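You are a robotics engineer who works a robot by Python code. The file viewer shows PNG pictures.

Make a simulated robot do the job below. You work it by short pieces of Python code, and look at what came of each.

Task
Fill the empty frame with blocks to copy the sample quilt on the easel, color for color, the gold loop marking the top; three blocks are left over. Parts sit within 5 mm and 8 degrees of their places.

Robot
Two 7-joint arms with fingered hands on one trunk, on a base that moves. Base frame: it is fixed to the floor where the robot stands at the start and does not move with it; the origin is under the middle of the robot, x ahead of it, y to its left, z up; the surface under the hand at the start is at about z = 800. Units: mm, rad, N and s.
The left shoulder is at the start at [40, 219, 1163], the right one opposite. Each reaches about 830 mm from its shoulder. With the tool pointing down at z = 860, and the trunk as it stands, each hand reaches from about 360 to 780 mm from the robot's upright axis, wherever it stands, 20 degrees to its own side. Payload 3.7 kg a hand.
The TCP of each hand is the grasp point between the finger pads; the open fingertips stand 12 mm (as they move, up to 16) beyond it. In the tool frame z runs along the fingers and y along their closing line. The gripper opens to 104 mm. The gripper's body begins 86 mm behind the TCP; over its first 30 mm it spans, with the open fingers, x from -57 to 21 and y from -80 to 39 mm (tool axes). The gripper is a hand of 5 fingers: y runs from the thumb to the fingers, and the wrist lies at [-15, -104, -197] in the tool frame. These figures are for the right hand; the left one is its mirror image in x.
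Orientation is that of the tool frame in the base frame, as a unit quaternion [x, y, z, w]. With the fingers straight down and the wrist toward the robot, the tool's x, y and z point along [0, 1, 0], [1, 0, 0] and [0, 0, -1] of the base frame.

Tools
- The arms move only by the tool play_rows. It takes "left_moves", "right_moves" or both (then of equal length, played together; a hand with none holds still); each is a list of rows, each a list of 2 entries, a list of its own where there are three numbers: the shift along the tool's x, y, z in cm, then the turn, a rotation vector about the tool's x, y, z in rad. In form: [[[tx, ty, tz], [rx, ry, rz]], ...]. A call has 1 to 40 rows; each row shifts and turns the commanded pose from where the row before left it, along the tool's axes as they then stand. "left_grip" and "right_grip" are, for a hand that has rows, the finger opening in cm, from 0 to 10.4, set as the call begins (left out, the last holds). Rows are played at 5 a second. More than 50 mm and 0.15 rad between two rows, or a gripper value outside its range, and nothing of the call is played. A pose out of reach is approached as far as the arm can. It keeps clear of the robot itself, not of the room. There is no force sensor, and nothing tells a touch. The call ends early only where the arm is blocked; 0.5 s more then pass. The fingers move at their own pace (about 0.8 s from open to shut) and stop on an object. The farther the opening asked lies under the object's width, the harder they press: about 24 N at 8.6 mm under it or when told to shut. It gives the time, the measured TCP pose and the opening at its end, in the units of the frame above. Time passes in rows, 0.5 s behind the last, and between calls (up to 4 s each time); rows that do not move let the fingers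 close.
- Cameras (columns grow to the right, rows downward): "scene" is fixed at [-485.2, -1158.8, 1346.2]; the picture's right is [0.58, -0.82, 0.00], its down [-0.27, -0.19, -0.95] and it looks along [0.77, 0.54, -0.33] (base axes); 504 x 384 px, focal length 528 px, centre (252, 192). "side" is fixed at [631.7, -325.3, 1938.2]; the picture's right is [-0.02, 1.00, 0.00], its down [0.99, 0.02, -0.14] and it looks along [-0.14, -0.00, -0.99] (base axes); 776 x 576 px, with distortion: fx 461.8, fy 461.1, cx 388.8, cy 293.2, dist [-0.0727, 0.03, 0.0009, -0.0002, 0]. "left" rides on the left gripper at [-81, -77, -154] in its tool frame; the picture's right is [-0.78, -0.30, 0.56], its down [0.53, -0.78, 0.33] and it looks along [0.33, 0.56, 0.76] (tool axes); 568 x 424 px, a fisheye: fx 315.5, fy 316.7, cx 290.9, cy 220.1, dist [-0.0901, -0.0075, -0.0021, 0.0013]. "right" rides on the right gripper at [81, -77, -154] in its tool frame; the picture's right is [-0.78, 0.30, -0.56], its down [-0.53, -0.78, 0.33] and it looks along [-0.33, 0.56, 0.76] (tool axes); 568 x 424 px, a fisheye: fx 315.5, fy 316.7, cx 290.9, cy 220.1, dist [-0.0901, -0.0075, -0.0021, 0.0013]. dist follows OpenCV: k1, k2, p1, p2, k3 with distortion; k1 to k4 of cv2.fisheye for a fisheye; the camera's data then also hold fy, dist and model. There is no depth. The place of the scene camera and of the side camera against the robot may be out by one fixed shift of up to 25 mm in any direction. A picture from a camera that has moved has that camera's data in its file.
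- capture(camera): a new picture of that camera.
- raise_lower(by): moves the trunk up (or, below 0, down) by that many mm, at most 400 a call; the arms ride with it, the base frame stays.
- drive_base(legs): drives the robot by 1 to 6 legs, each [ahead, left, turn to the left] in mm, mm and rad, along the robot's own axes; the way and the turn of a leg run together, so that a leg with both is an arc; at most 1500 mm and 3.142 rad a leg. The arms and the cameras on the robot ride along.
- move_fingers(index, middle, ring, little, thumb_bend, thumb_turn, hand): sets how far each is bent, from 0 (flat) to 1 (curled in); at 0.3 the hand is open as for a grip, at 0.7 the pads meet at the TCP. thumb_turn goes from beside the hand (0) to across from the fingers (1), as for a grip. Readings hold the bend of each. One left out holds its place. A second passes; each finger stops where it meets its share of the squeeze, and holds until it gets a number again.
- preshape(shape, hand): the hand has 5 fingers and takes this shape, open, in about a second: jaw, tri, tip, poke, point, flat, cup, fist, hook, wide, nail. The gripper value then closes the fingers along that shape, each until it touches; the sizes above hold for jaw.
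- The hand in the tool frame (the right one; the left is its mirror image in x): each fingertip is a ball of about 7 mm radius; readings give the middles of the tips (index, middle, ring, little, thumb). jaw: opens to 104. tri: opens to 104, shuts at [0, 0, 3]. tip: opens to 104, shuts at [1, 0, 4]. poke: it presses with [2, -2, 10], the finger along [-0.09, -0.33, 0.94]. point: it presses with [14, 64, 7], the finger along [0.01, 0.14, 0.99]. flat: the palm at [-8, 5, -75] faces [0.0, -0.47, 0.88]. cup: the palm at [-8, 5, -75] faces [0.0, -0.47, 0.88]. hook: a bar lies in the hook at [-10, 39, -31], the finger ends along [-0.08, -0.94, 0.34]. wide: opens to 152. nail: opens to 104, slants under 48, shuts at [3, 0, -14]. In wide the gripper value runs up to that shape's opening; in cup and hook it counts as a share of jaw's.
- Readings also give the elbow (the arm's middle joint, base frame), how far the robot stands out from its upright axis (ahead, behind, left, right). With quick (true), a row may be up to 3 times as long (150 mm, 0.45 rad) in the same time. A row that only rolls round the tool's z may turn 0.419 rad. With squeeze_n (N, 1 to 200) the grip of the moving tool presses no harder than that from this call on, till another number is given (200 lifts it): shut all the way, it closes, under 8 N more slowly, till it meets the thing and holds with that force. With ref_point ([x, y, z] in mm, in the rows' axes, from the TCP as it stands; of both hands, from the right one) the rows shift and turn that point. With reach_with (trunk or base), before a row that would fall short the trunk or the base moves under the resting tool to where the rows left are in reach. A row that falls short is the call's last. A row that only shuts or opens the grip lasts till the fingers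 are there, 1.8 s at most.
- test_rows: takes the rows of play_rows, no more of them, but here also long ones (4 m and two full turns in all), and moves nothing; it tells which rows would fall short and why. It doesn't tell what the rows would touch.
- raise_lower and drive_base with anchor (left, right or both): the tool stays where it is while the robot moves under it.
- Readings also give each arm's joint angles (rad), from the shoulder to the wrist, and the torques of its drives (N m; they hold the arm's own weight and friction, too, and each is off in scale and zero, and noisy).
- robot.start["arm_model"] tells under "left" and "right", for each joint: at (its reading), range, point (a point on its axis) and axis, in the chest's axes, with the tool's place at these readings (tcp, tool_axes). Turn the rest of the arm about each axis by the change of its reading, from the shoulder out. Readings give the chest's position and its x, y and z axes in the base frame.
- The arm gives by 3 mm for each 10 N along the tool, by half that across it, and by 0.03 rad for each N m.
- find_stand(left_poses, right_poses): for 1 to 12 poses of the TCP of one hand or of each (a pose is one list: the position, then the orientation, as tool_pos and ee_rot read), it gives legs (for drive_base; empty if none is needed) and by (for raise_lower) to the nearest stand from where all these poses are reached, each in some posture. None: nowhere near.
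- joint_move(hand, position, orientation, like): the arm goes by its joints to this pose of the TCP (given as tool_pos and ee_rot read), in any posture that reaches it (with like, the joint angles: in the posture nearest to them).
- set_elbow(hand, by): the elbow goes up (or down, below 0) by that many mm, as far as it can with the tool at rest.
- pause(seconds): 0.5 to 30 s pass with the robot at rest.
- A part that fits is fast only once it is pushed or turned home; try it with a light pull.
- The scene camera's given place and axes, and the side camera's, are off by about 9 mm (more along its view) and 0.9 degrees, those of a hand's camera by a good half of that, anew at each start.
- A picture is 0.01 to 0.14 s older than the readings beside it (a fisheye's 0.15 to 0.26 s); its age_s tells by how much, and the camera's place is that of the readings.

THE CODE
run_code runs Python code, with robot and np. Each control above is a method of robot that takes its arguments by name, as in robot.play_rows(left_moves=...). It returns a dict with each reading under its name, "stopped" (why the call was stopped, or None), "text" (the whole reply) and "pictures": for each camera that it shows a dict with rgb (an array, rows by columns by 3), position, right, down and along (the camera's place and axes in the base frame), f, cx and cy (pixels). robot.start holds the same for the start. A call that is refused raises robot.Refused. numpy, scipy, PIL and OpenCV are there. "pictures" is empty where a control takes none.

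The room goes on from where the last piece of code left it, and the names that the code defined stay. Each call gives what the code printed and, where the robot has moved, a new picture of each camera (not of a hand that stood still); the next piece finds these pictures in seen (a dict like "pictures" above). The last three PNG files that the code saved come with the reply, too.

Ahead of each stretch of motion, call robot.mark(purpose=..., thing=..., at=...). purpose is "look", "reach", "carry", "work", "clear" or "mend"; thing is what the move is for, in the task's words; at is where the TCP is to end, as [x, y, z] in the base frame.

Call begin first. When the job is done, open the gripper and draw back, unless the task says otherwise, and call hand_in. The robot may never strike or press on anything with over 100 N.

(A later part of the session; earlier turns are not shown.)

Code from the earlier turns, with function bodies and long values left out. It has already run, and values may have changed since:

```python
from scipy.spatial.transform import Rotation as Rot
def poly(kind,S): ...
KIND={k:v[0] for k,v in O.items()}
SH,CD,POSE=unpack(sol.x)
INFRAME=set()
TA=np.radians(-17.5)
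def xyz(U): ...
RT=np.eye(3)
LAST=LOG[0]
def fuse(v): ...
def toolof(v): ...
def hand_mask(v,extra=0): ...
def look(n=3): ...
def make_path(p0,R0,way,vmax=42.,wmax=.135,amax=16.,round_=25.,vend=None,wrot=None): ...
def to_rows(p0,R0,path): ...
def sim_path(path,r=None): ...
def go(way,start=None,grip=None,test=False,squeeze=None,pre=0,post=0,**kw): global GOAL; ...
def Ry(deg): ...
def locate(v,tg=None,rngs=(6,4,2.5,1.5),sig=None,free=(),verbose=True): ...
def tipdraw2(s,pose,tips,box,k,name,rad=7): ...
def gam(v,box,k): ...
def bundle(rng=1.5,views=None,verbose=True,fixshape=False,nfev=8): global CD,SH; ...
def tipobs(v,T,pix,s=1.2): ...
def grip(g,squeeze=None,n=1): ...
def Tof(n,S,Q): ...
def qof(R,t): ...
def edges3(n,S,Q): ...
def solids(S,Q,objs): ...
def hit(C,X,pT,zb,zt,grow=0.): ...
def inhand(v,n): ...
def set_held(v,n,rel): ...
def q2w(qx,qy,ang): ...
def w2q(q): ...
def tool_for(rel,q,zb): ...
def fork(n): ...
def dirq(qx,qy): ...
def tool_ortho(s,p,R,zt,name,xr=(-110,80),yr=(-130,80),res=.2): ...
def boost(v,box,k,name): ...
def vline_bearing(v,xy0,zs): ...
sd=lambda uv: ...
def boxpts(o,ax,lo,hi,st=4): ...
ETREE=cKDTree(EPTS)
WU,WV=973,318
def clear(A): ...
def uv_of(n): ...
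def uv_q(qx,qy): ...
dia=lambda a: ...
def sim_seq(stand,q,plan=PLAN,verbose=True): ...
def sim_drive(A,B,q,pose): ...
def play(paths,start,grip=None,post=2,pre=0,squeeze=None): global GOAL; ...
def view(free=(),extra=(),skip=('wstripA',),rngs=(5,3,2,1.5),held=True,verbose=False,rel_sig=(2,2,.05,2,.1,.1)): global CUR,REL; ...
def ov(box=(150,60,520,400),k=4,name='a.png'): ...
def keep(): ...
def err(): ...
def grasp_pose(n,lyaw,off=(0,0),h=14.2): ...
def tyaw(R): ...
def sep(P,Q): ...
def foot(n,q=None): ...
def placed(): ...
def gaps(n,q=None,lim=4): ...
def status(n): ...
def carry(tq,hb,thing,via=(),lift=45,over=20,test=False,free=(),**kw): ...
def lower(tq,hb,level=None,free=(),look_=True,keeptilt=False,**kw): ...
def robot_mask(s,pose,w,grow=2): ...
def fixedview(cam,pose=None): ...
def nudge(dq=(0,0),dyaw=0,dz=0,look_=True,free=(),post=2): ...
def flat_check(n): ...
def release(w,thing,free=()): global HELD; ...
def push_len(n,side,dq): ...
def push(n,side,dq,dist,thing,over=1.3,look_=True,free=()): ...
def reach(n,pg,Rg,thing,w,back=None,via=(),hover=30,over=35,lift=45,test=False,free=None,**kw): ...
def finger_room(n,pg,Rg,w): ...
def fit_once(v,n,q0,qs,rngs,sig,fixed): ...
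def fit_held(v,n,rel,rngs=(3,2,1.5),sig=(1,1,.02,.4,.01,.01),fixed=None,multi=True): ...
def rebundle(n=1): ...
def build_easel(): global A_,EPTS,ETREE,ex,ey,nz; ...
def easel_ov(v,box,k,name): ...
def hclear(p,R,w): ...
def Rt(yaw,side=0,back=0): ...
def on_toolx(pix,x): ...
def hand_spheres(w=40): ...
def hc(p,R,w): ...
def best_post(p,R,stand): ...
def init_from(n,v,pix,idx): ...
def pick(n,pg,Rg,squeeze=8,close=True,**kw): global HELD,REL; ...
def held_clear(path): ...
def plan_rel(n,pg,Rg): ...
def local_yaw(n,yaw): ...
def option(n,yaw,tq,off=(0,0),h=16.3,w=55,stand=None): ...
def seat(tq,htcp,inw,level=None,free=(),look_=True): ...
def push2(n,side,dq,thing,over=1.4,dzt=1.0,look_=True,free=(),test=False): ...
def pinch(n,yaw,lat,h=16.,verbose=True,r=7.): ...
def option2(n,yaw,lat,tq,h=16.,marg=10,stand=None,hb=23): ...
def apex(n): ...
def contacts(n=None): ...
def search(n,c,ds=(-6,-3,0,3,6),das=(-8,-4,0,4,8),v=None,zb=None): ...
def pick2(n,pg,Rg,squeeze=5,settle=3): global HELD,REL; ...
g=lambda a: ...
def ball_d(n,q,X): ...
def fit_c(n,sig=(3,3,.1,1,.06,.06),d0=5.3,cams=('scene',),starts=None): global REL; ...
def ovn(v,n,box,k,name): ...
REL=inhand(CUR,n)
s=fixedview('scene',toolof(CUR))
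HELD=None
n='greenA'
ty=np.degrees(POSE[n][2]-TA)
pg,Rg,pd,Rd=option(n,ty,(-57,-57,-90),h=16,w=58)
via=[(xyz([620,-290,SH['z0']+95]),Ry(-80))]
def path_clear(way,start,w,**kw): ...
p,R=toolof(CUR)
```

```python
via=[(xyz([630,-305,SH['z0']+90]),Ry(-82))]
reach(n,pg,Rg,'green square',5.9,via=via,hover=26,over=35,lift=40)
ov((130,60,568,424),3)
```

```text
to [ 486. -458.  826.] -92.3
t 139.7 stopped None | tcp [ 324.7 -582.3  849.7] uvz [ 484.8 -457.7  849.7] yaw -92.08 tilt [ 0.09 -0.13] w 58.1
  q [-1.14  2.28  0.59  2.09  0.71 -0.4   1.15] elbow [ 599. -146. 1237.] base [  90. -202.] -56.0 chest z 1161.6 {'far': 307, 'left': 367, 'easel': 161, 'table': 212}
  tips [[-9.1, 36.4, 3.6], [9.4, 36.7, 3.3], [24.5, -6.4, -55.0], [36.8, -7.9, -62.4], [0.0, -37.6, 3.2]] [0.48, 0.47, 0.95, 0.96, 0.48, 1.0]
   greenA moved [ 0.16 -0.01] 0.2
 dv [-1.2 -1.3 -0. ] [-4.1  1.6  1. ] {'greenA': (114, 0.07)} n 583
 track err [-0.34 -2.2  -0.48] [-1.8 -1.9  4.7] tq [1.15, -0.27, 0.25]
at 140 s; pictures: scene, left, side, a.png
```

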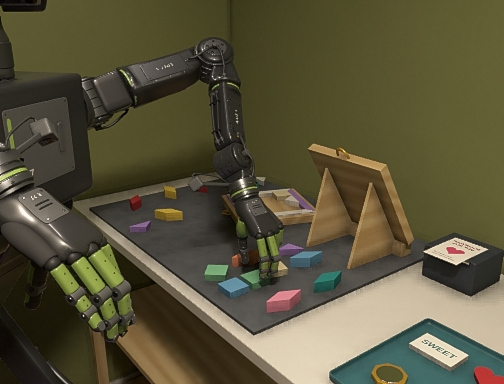

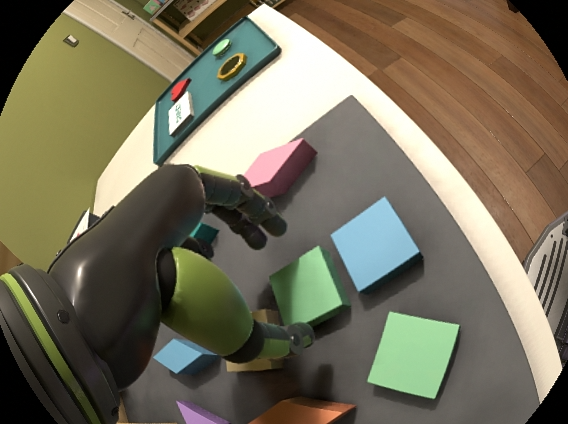

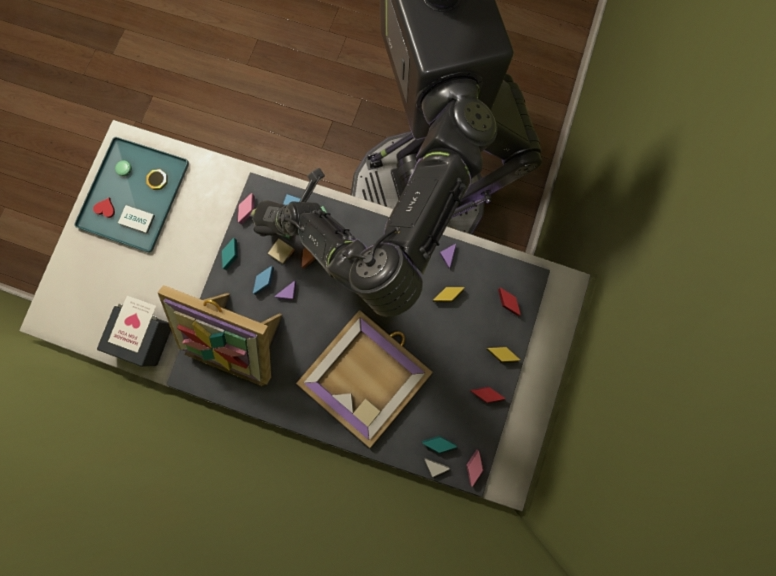

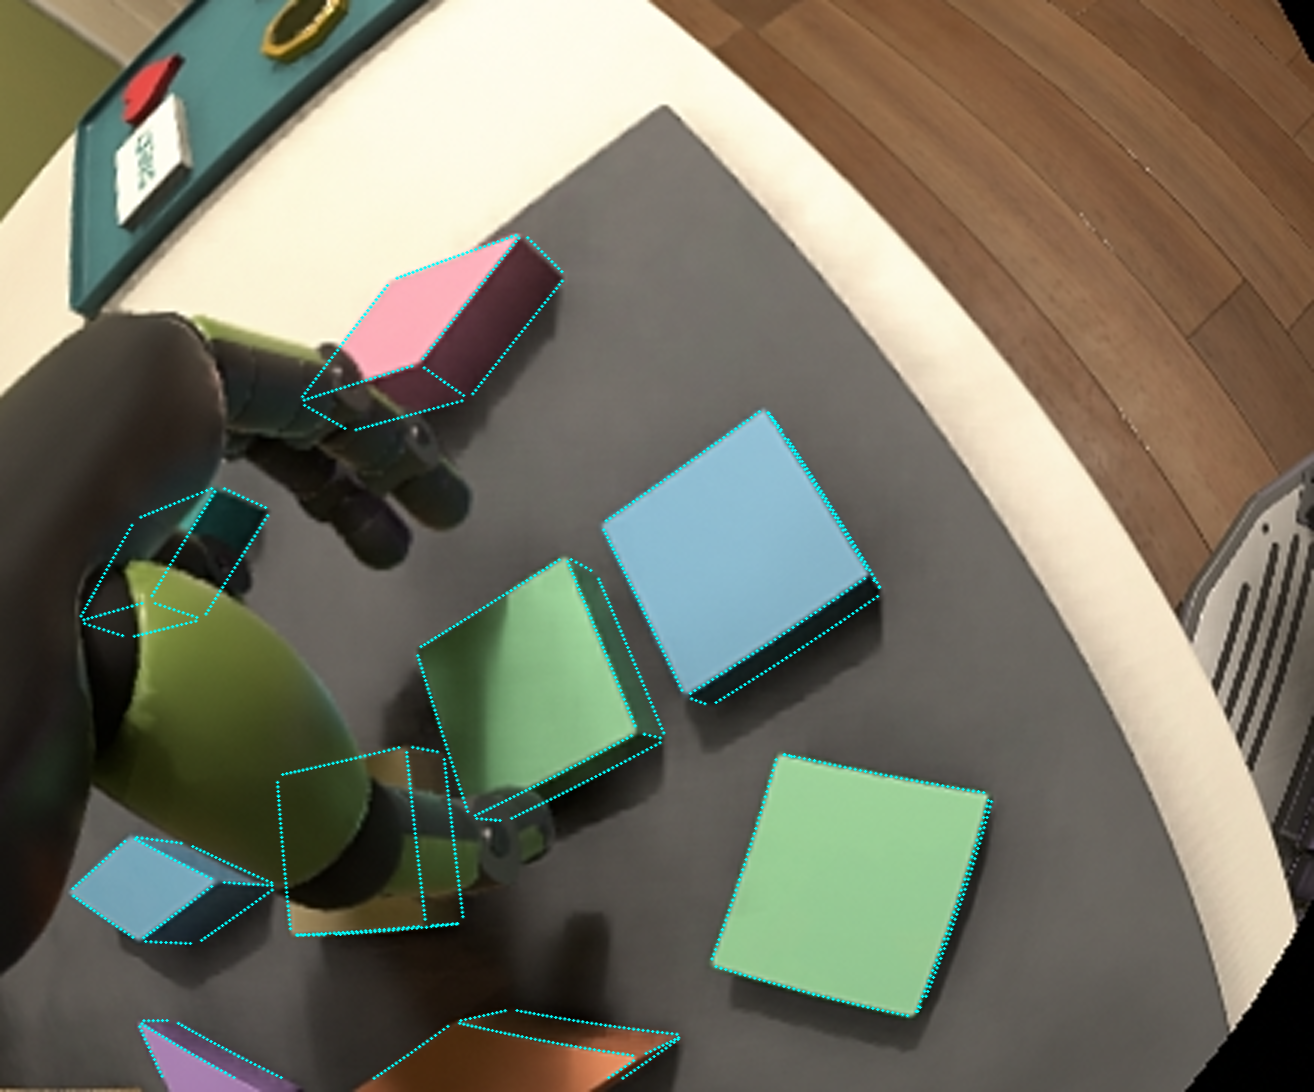

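```python
keep()
pg,Rg=grasp_pose(n,0,(0,0),15.8)
pick2(n,pg,Rg,8,1)
ov((200,170,400,380),4)
p,R=toolof(CUR); ph,Rh=tool_for(REL,q2w(-54,-54,-90),SH['z0']+34)
via=[(xyz([640,-310,SH['z0']+80]),Ry(-62))]
way=[(p+[0,0,48],R)]+via+[(ph+[0,0,20],Rh),(ph,Rh)]; print(path_clear(way,(p,R),45,round_=30))
carry(q2w(-54,-54,-90),34,'green square',via=via,lift=48,over=20,test=True)
```

```text
tq [0.6, -0.2, 0.04] z 14.9
   greenA moved [0.56 1.53] 0.02
 dv [ 0.2 -0.7 -0.1] [-0.4  1.7  0.8] {'greenA': (90, 0.1)} n 590
 track err [ 0.2   2.12 -0.45] [-0.2 -2.4  1.2] tq [0.77, -0.14, -0.04]
 width 41.4 tips [[-8.9, 26.4, 3.1], [8.5, 27.1, 4.7], [-0.5, -28.7, 3.2]] rel [ 0.5  -0.05 15.36]
   ['idx e3 d3.9 ends 13/32 below top 3.2', 'mid e3 d4.6 ends 31/15 below top 4.7', 'th e1 d6.0 ends 24/22 below top 3.2']
(50, 112, 15)
 to [ 801. -219.  859.] -21.6
18 rows every row is in reach (np.False_, 0.03, {'far': 112, 'left': 271, 'easel': 51, 'table': 202}, array([-0.57,  2.1 , -0.35,  1.7 ,  0.76, -0.3 ,  1.79]))
at 143 s; pictures: scene, left, side, a.png
```

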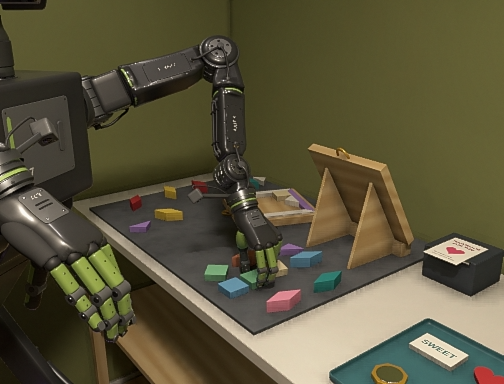

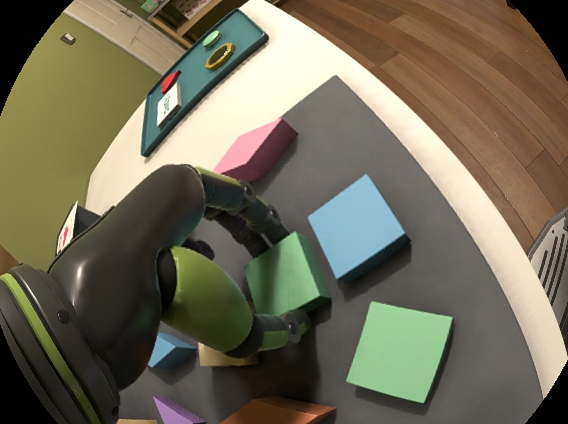

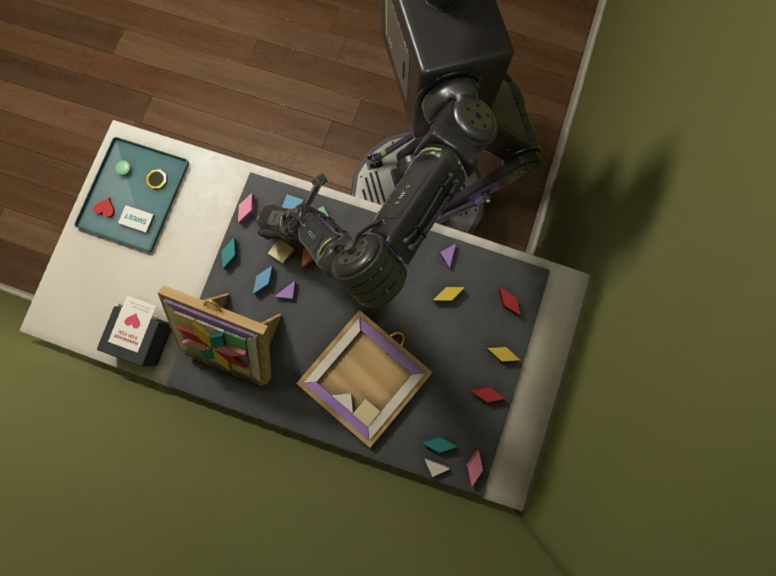

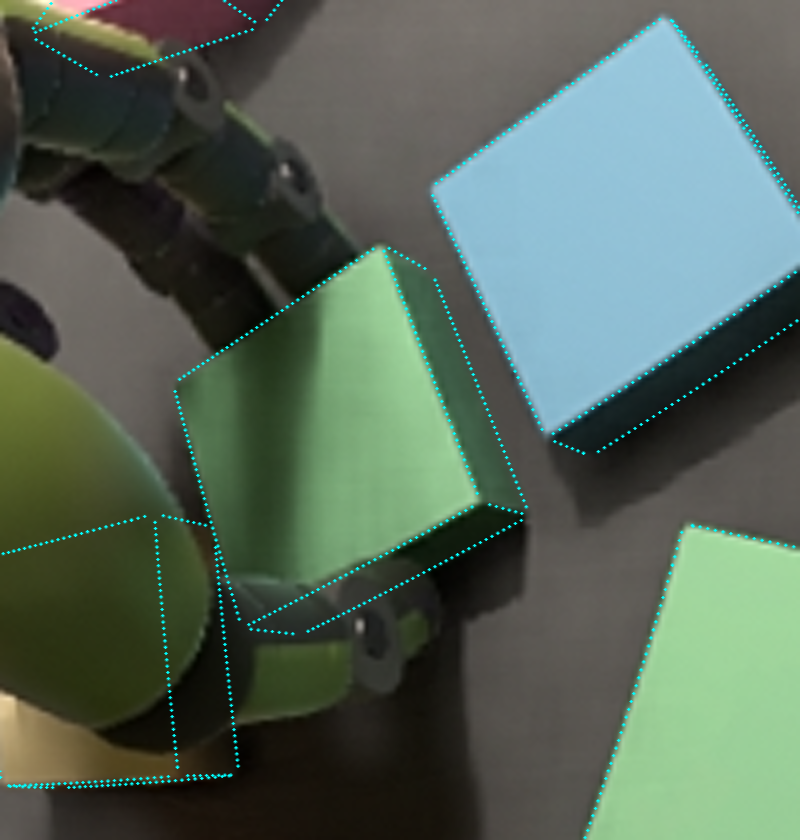

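```python
carry(q2w(-55.6,-53,-90),37,'green square',via=via,lift=48,over=18)
ov((160,100,500,400),4)
```

```text
to [ 800. -220.  862.] -21.6
t 147.4 stopped None | tcp [ 698.  -451.6  859.9] uvz [ 801.5 -220.8  859.9] yaw -21.68 tilt [-0.06 -0.41] w 40.7
  q [-0.56  2.1  -0.35  1.68  0.84 -0.29  1.71] elbow [ 577.  -36. 1284.] base [  90. -202.] -56.0 chest z 1164.8 {'far': 111, 'left': 285, 'easel': 68, 'table': 231}
  tips [[-8.9, 26.4, 3.1], [8.5, 27.1, 4.7], [24.5, -3.8, -65.4], [37.3, -5.7, -69.6], [-0.5, -28.7, 3.2]] [0.55, 0.55, 1.0, 1.0, 0.54, 1.0]
 dv [-0.6 -0.3  0.2] [3.1 1.  0.3] {'wtriA': (2, 0.3)} n 294
 held moved xyz [ 0.57  0.76 -0.99] yaw,tilt deg [-0.61  0.83 -0.52] score [0.77, 0.77, 0.77, 0.77, 0.78, 0.78, 0.77] n 89 med 0.08 [] sd z,yaw 0.54 0.18
 track err [ 2.66 -1.41 -1.76] [ 3.4  6.7 -1.3] tq [-1.46, -0.2, -0.26]
  greenA quilt [-54.1  -55.8  -90.69] bottom 34.25 tilt [0.88 0.55] {'pstripA': 1.16, 'wstripB': 2.75, 'wtriA': 0.75}
at 147 s; pictures: scene, left, side, a.png
```

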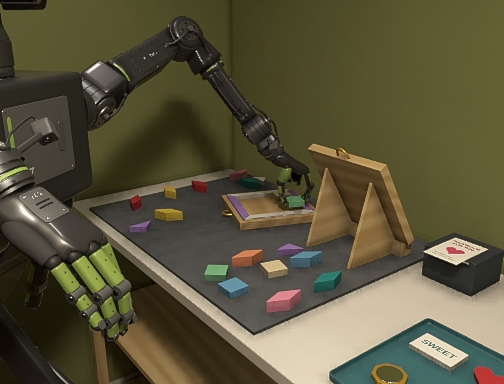

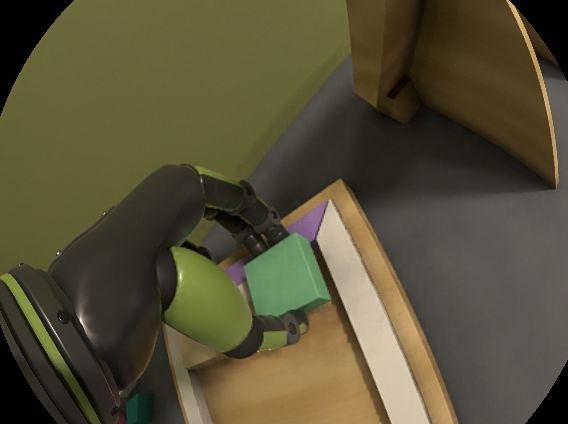

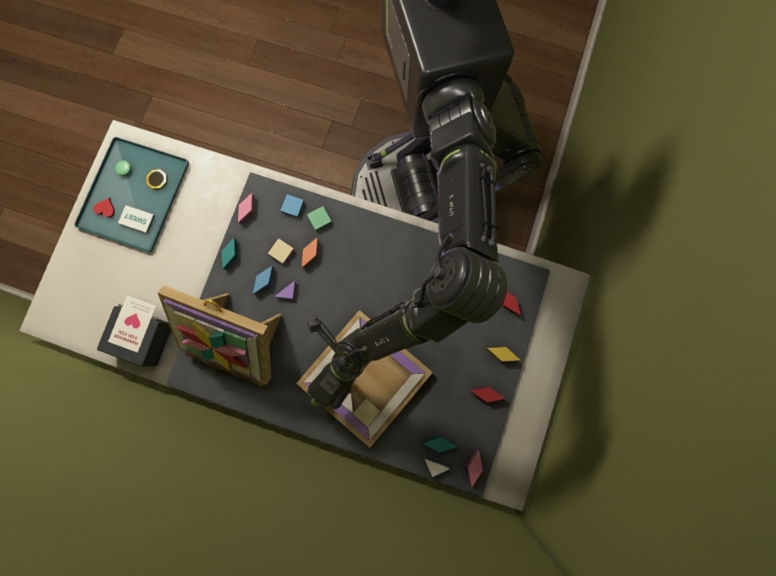

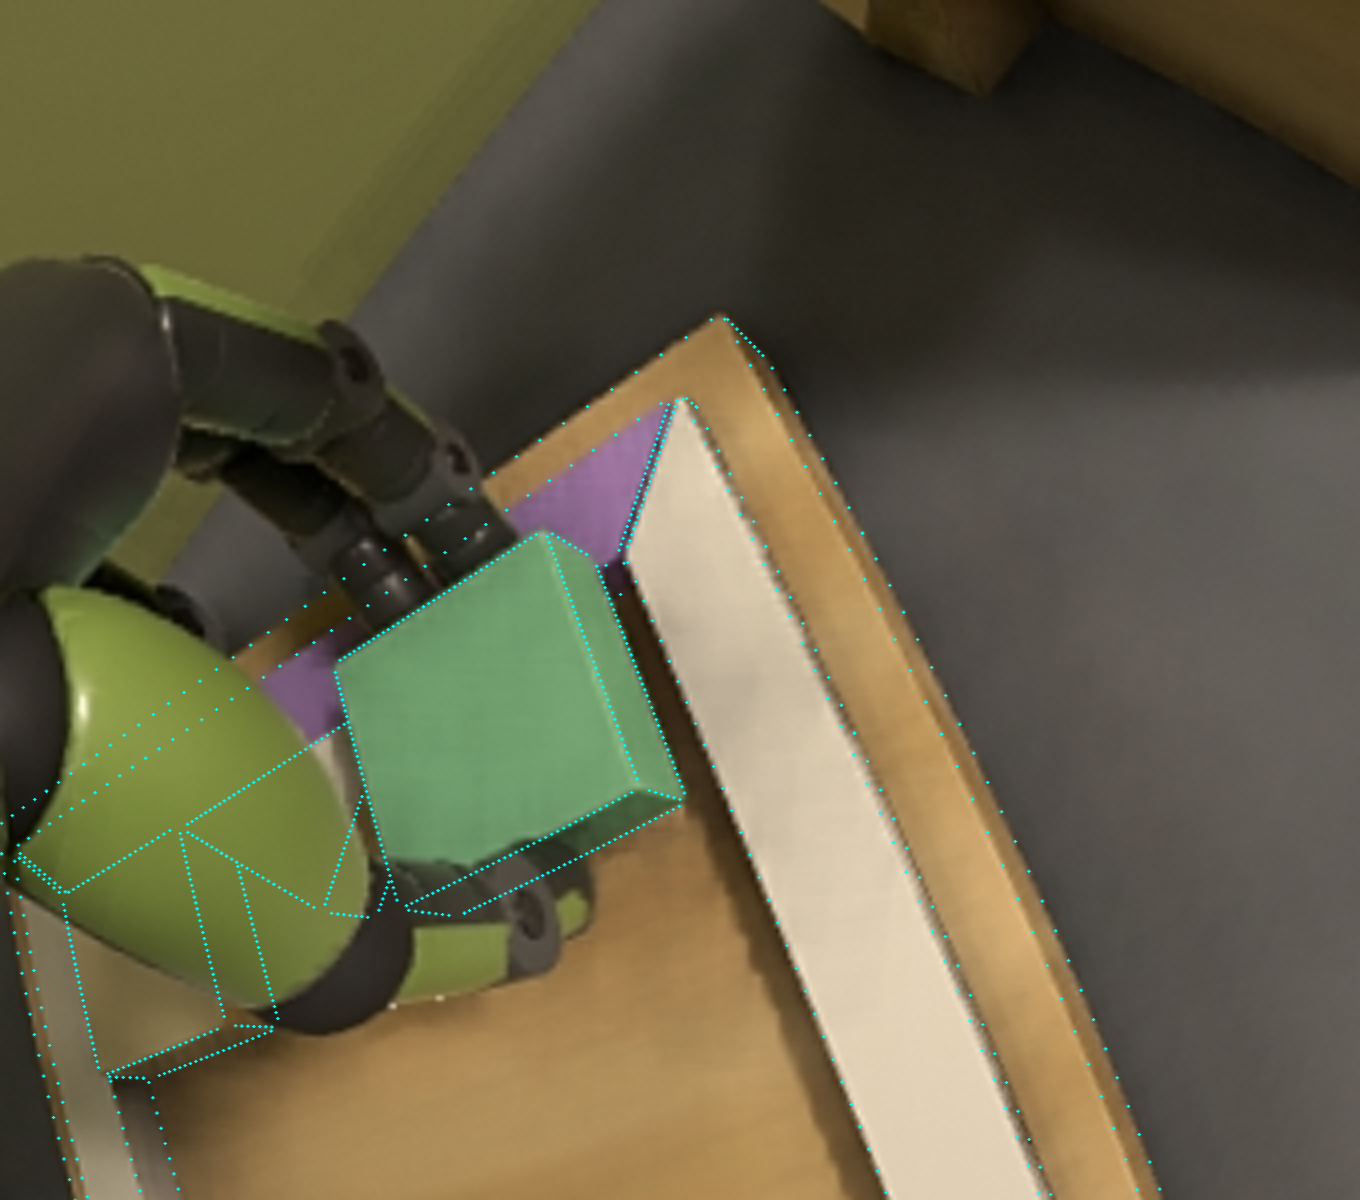

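```python
def refit_z(zrel,sig=(2,2,.05,.1,.04,.04)):
    """refit the held block with its height in the hand kept at zrel (the view ray leaves that weakly seen)"""
    global REL
    c=np.array([-81,-77,-154.]); t=REL[1]; t=c+(t-c)*(zrel-c[2])/(t[2]-c[2]); REL=fit_held(CUR,HELD,(REL[0],t),rngs=(2,1.5),sig=sig,multi=False); status(HELD)
refit_z(15.6); keep()
seat((-57.35,-57.3,-90),39.7,(1.8,2.8),level=49,look_=False)
view(rel_sig=(1.5,1.5,.05,.15,.05,.05)); err(); status(HELD); print(toolof(CUR)[0][2]-SH['z0'])
ov((160,100,500,400),4)
```

```text
held moved xyz [-0.1   0.06 -0.02] yaw,tilt deg [0.09 0.11 0.38] score [0.77] n 90 med 0.09 [] sd z,yaw 0.1 0.17
  greenA quilt [-54.47 -55.36 -90.6 ] bottom 34.98 tilt [0.72 0.92] {'pstripA': 1.64, 'wstripB': 2.41, 'wtriA': 1.32}
 dv [0.5 0.2 0.1] [1.8 1.8 1.7] {'wtriA': (7, 0.26)} n 285
 held moved xyz [ 0.01  0.34 -0.02] yaw,tilt deg [-0.31 -0.13  0.16] score [0.84, 0.84, 0.84, 0.84, 0.84, 0.84, 0.84] n 63 med 0.12 [] sd z,yaw 0.15 0.17
 track err [-0.95  0.95  0.35] [ 0.8 -0.7 -4.3] tq [-1.35, -0.1, 0.09]
  greenA quilt [-56.93 -55.76 -90.56] bottom 24.39 tilt [-0.14  0.04] {'pstripA': 1.26, 'wstripB': -0.03, 'wtriA': 3.41}
40.053651023902944
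at 150 s; pictures: scene, left, side, a.png
```

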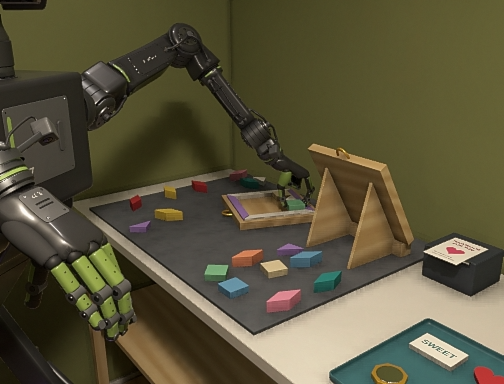

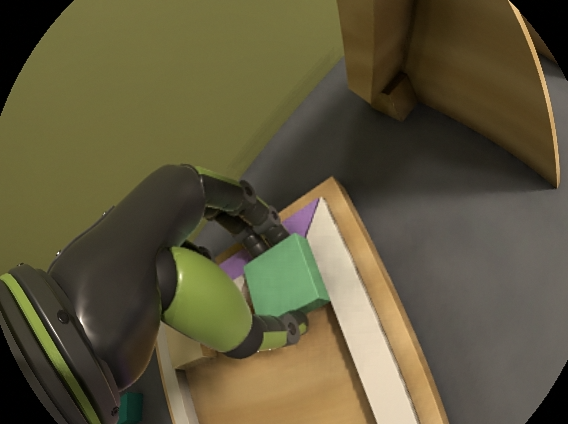

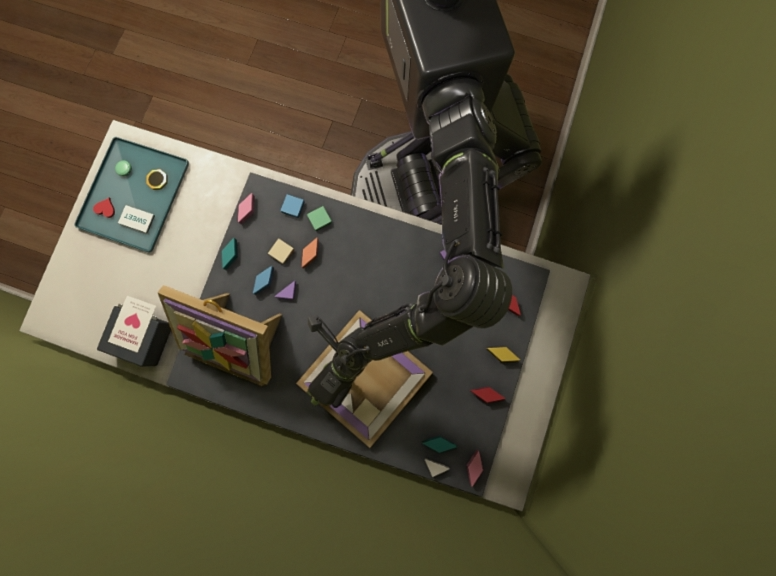

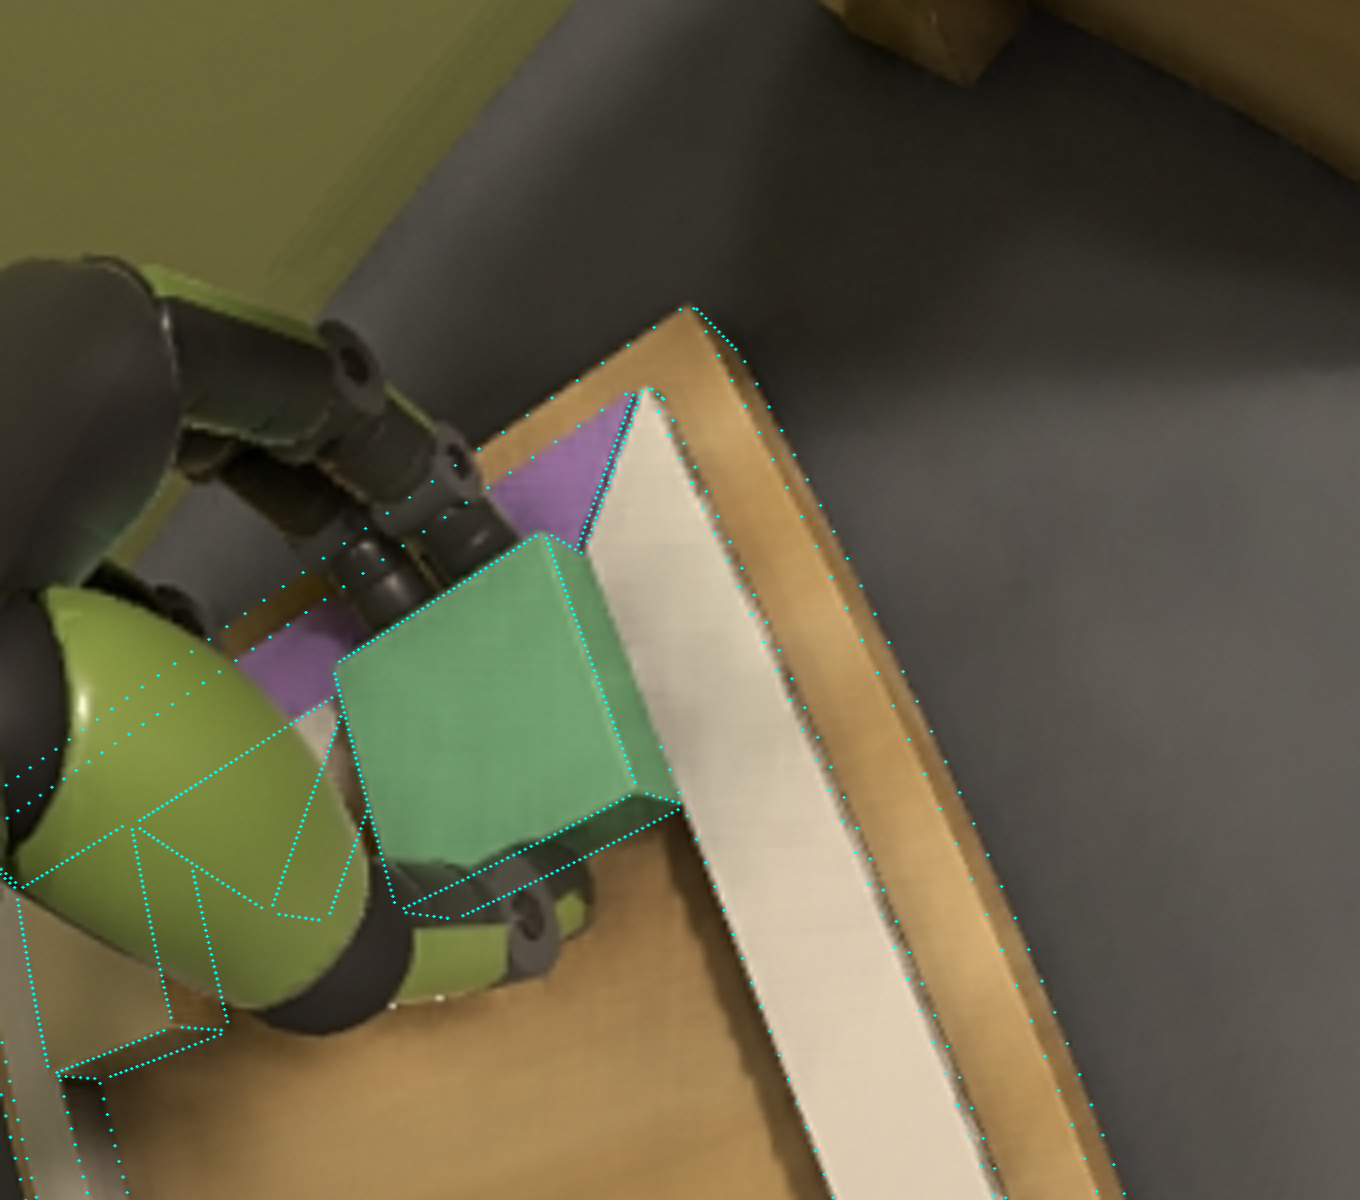

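```python
def release2(w,thing,free=(),n_=2):
    global HELD
    n=HELD; robot.mark(purpose='clear',thing=thing,at=[*toolof(CUR)[0].round()])
    grip(w,n=n_); HELD=None; POSE[n]=POSE[n][:3].copy(); INFRAME.add(n)
    view(skip=(n,)); search(n,POSE[n],ds=(-2,0,2),das=(-2,2),zb=SH['z0']+SH['ff']); view(free=[n]+list(free)); status(n)
release2(5.1,'green square')
ov((160,100,500,400),4)
```

```text
dv [ 0.8 -0.1 -0.4] [2.  0.1 1.2] {'wtriA': (10, 0.23)} n 294
 search 0.65 [0.64, 0.64, 0.64, 0.64, 0.65]
   greenA moved [-0.01  0.  ] -0.01
 dv [ 0.8 -0.2 -0.3] [ 2.2 -0.   1.3] {'greenA': (68, 0.13), 'wtriA': (11, 0.21)} n 363
  greenA quilt [-58.55 -54.92 -89.95] bottom 15.19 tilt None {'pstripA': 2.3, 'wstripB': -1.46}
at 151 s; pictures: scene, left, side, a.png
```

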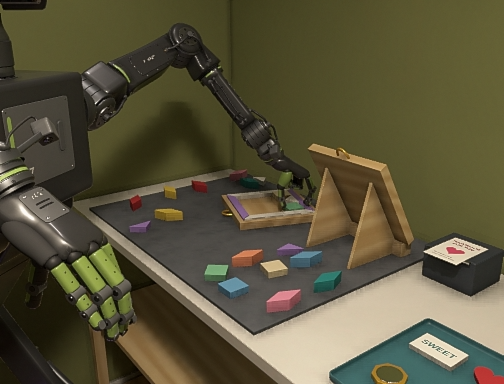

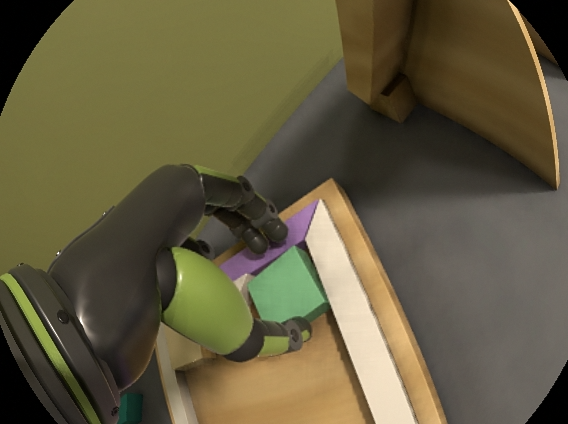

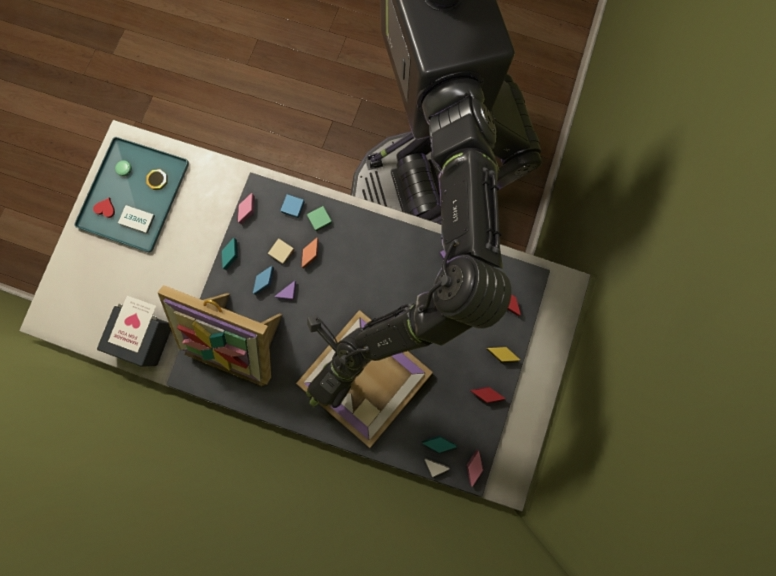

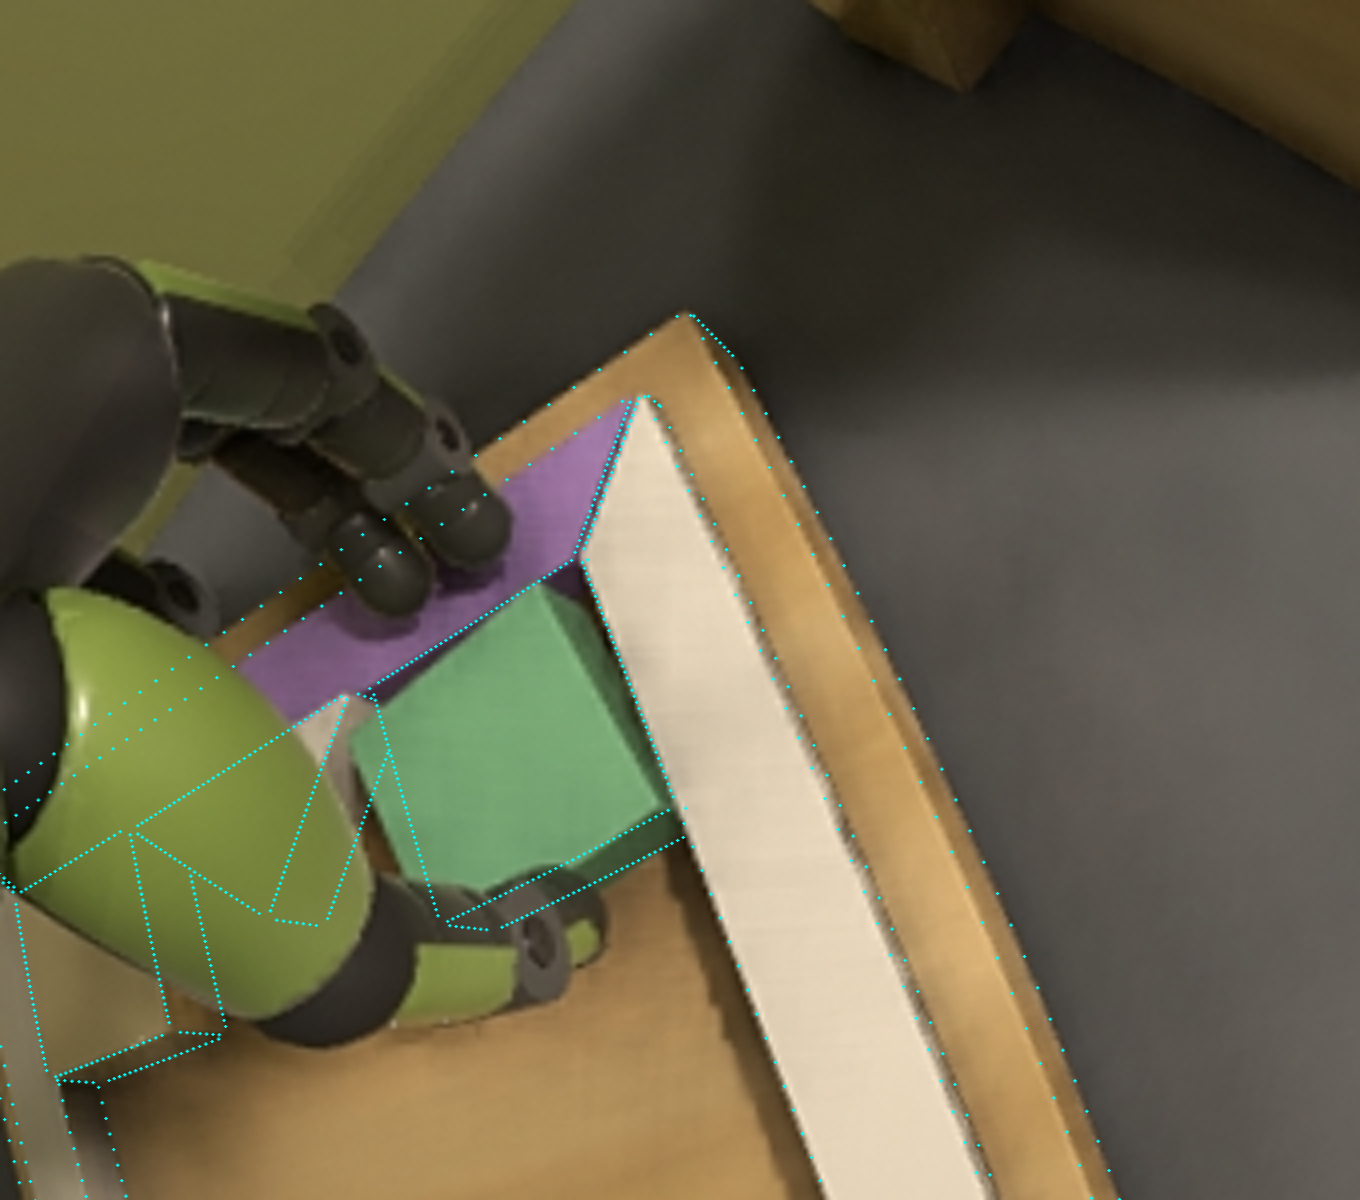

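```python
search(n,q2w(-54.5,-51,-84),ds=(-2.5,0,2.5),das=(-3,0,3),zb=SH['z0']+SH['ff']); view(free=[n]); status(n); print(flat_check(n))
ov((200,190,400,370),6)
```

```text
search 0.8 [0.79, 0.79, 0.79, 0.79, 0.8]
   greenA moved [-0.04  0.02] -0.01
 dv [ 0.9  0.2 -0.6] [0.6 0.5 1.2] {'greenA': (71, 0.11), 'wtriA': (12, 0.24)} n 383
  greenA quilt [-53.29 -52.42 -81.65] bottom 15.19 tilt None {'pstripA': 1.77, 'wstripB': 0.79, 'wtriA': 2.81}
 held moved xyz [ 0.67  0.22 -0.78] yaw,tilt deg [-0.07  0.58 -0.34] score [0.93, 0.93, 0.93, 0.93, 0.93, 0.93, 0.87] n 63 med 0.09 [] sd z,yaw 1.26 0.25
  greenA quilt [-52.69 -52.8  -81.71] bottom 14.41 tilt [0.68 0.01] {'pstripA': 1.41, 'wstripB': 1.4, 'wtriA': 2.11}
(np.float64(-0.780079587876708), np.float64(0.6750218932675416))
at 151 s; pictures: a.png
```

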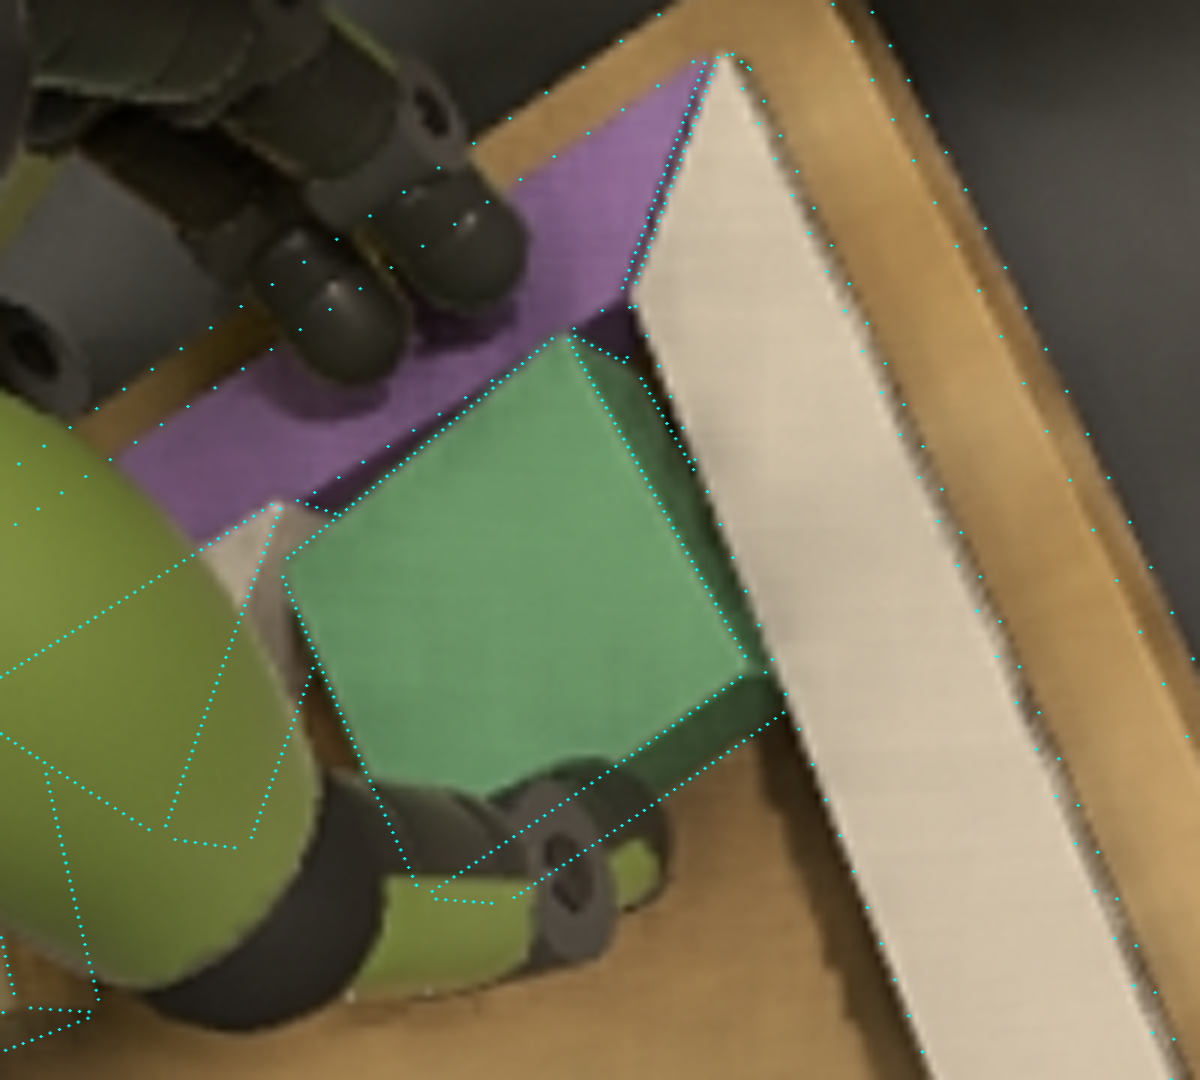

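```python
def push3(n,side,pts,thing,dzt=.5,look_=True,free=(),purpose='work',fit=None):
    """move the fingertip on that side through pts (quilt xy of the ball's middle), dipped beside block n; the other side keeps its height"""
    p,R=toolof(CUR); T=np.array(LAST['left_fingertips']); th=T[4]; fi=(T[0]+T[1])/2; a,b=(th,fi) if side=='thumb' else (fi,th)
    top=Tof(n,SH,POSE)[1][2]+poly(KIND[n],SH)[1]; drop=max(0,(R@a+p)[2]-top-dzt); ang=drop/(a[1]-b[1])
    R1=R@Rot.from_rotvec([ang,0,0]).as_matrix(); p1=p+R@b-R1@b; X=R1@a+p1
    print(' ball now',w2q(np.r_[(R@a+p)[:2],0])[:2].round(1),'drop',round(drop,1))
    W=[p1+np.r_[q2w(x,y,0)[:2]-X[:2],0] for x,y in pts]; path=make_path(p,R,[(W[0],R1)],amax=7)
    for A,B in zip(W,W[1:]): path+=make_path(A,R1,[(B,R1)],amax=3)
    robot.mark(purpose=purpose,thing=thing,at=[*W[-1].round()])
    play(path,(p,R),post=2)
    if look_:
        view(skip=(n,)+tuple(free)); search(n,POSE[n] if fit is None else q2w(*fit),ds=(-2,0,2),das=(-2,2),zb=SH['z0']+SH['ff']); view(free=[n]+list(free)); err(); status(n)
fork(n)
push3(n,'thumb',[(-50,-20.3),(-54.5,-29.3)],'green square',fit=(-56.5,-56.5,-89),free=['wtriA'])
status('wtriA')
ov((200,190,400,370),6)
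```

```text
ball now [-59.6 -23. ] drop 5.7
 dv [ 0.6 -0.6 -0.6] [ 0.7 -0.4 -0.9] {} n 271
 search 0.82 [0.81, 0.81, 0.81, 0.82, 0.82]
   greenA moved [-0.03  0.1 ] -0.03
   wtriA moved [ 0.44 -0.09] 0.34
 dv [ 0.7 -0.  -0.9] [-1.6  0.6 -0.6] {'greenA': (84, 0.11), 'wtriA': (9, 0.04)} n 361
 track err [-0.51  0.53  0.48] [ 1.6 -2.5  5.2] tq [-1.42, -0.42, -0.1]
  greenA quilt [-53.32 -56.88 -89.91] bottom 15.19 tilt None {'pstripA': 0.32, 'wstripB': 3.76, 'wtriA': 0.03}
  wtriA quilt [  0.55 -68.62   1.  ] bottom 15.19 tilt None {'pstripA': 0.11, 'greenA': 0.03, 'creamB': 0.52}
at 153 s; pictures: scene, left, side, a.png
```

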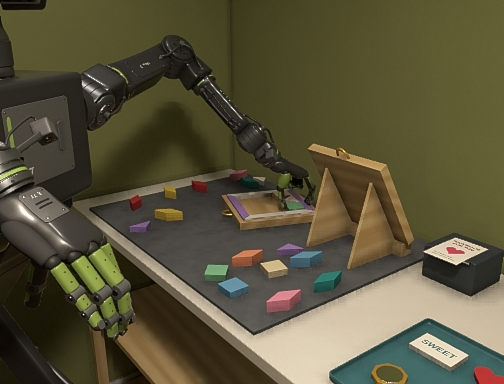

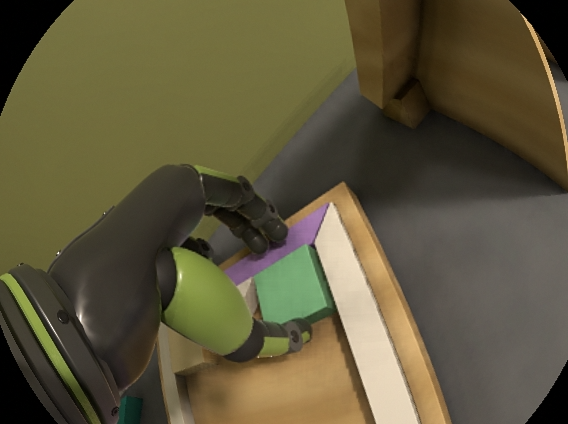

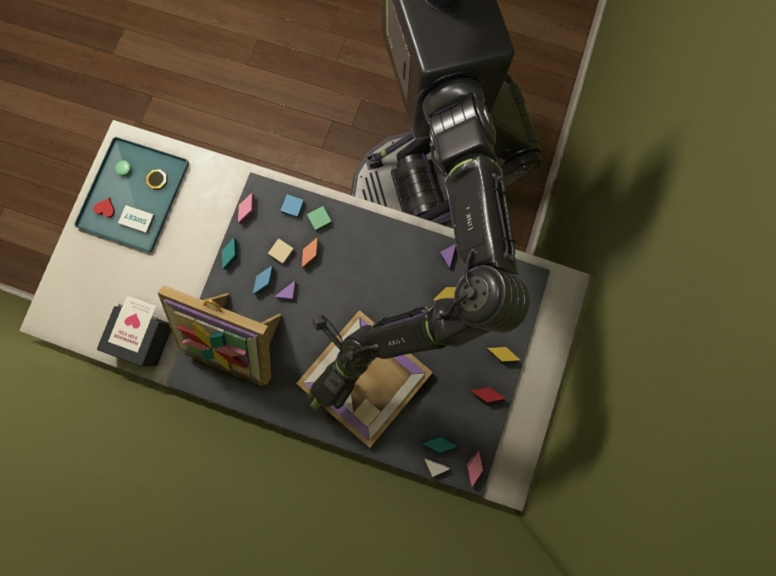

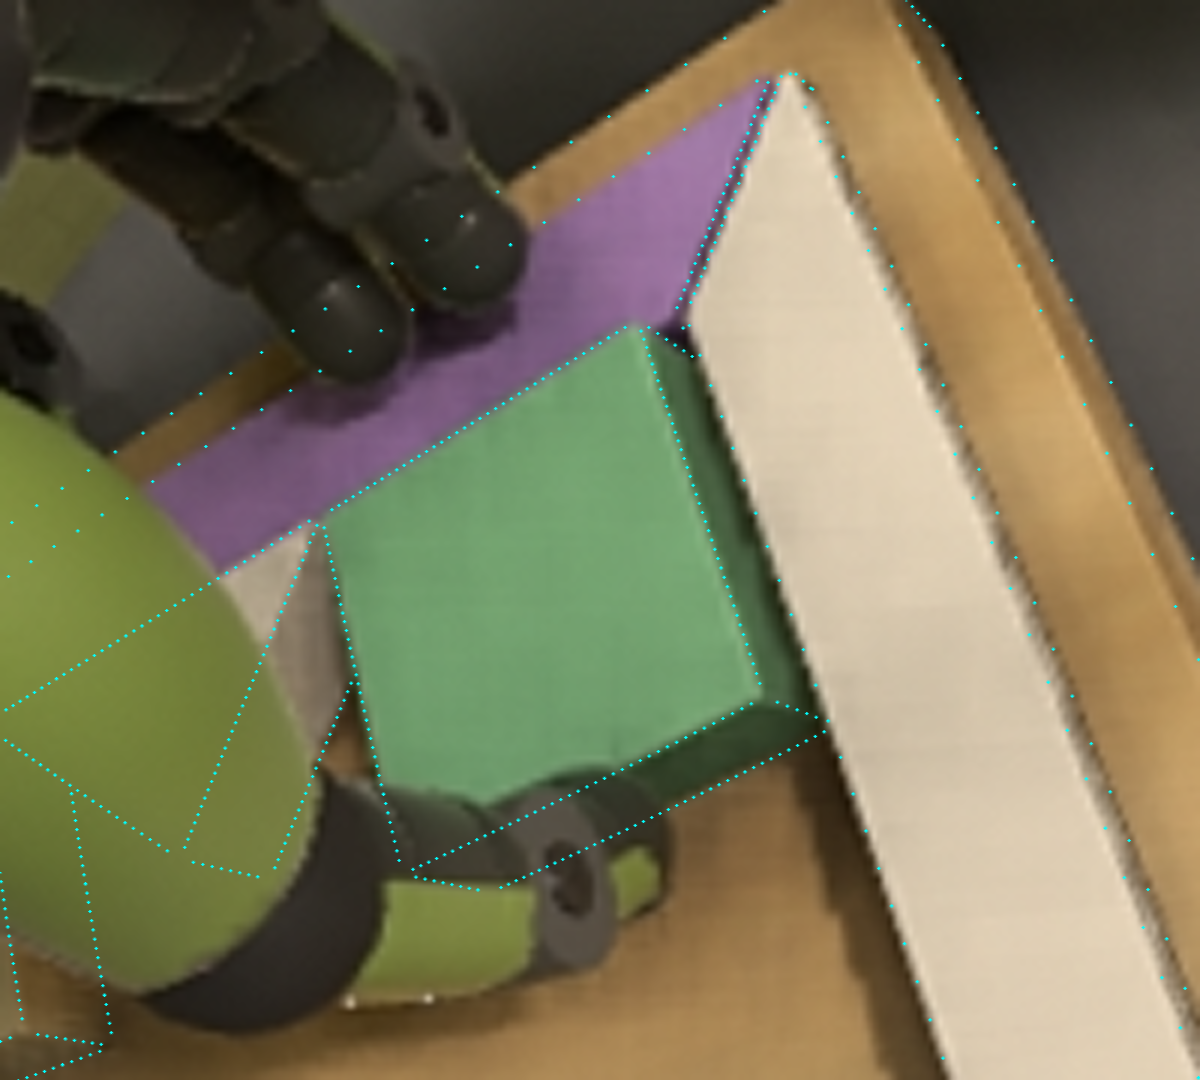

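```python
keep()
def axis(n): return np.degrees(POSE[n][2]-TA)
def dq_of(th,rad=43.4): return (rad*np.cos(np.radians(th)),rad*np.sin(np.radians(th)))
n='tealB'; print(axis(n))
def dia_ang(n,yaw,place_yaw,th):
    """quilt angle (th or th+180) at which the hand arrives with place_yaw"""
    a=axis(n)+place_yaw-yaw-68.3; return th if abs((a-th+180)%360-180)<90 else th+180
YAW=axis(n)+67.5; ANG=dia_ang(n,YAW,23.3,-112.5)
pg,Rg,pd,Rd,w=option2(n,YAW,-2.8,(*dq_of(-112.5),ANG),h=24.3,marg=11,hb=19)
reach(n,pg,Rg,'teal diamond',4.3,back=(0,3),hover=24,over=25,lift=40,test=True)
```

```text
-77.55693898384835
   tealB yaw -10.1 lat -2.8 w 31.7 [('idx', 'y22.9 e0 ends 27/18 ang -0'), ('mid', 'y22.9 e0 ends 44/1 ang -0'), ('th', 'y-22.9 e2 ends 41/4 ang 0')]
    pick (0.81, 1.21) easel 324(18) far 53(12) mat 27(15) {'midN/wtriB': 4.2} | place 23.3 (0.61, 1.7) easel 37(18) far 119(12) mat 46(15) easel 42(18) far 119(12) mat 96(15)
 to [860.  63. 834.] -10.1
13 rows every row is in reach (np.True_, 0.51, {'far': 53, 'left': 165, 'easel': 75, 'table': 207}, array([-0.09,  1.93, -1.22,  1.23,  0.67,  0.25,  1.82]))
at 153 s; pictures: scene, side
```

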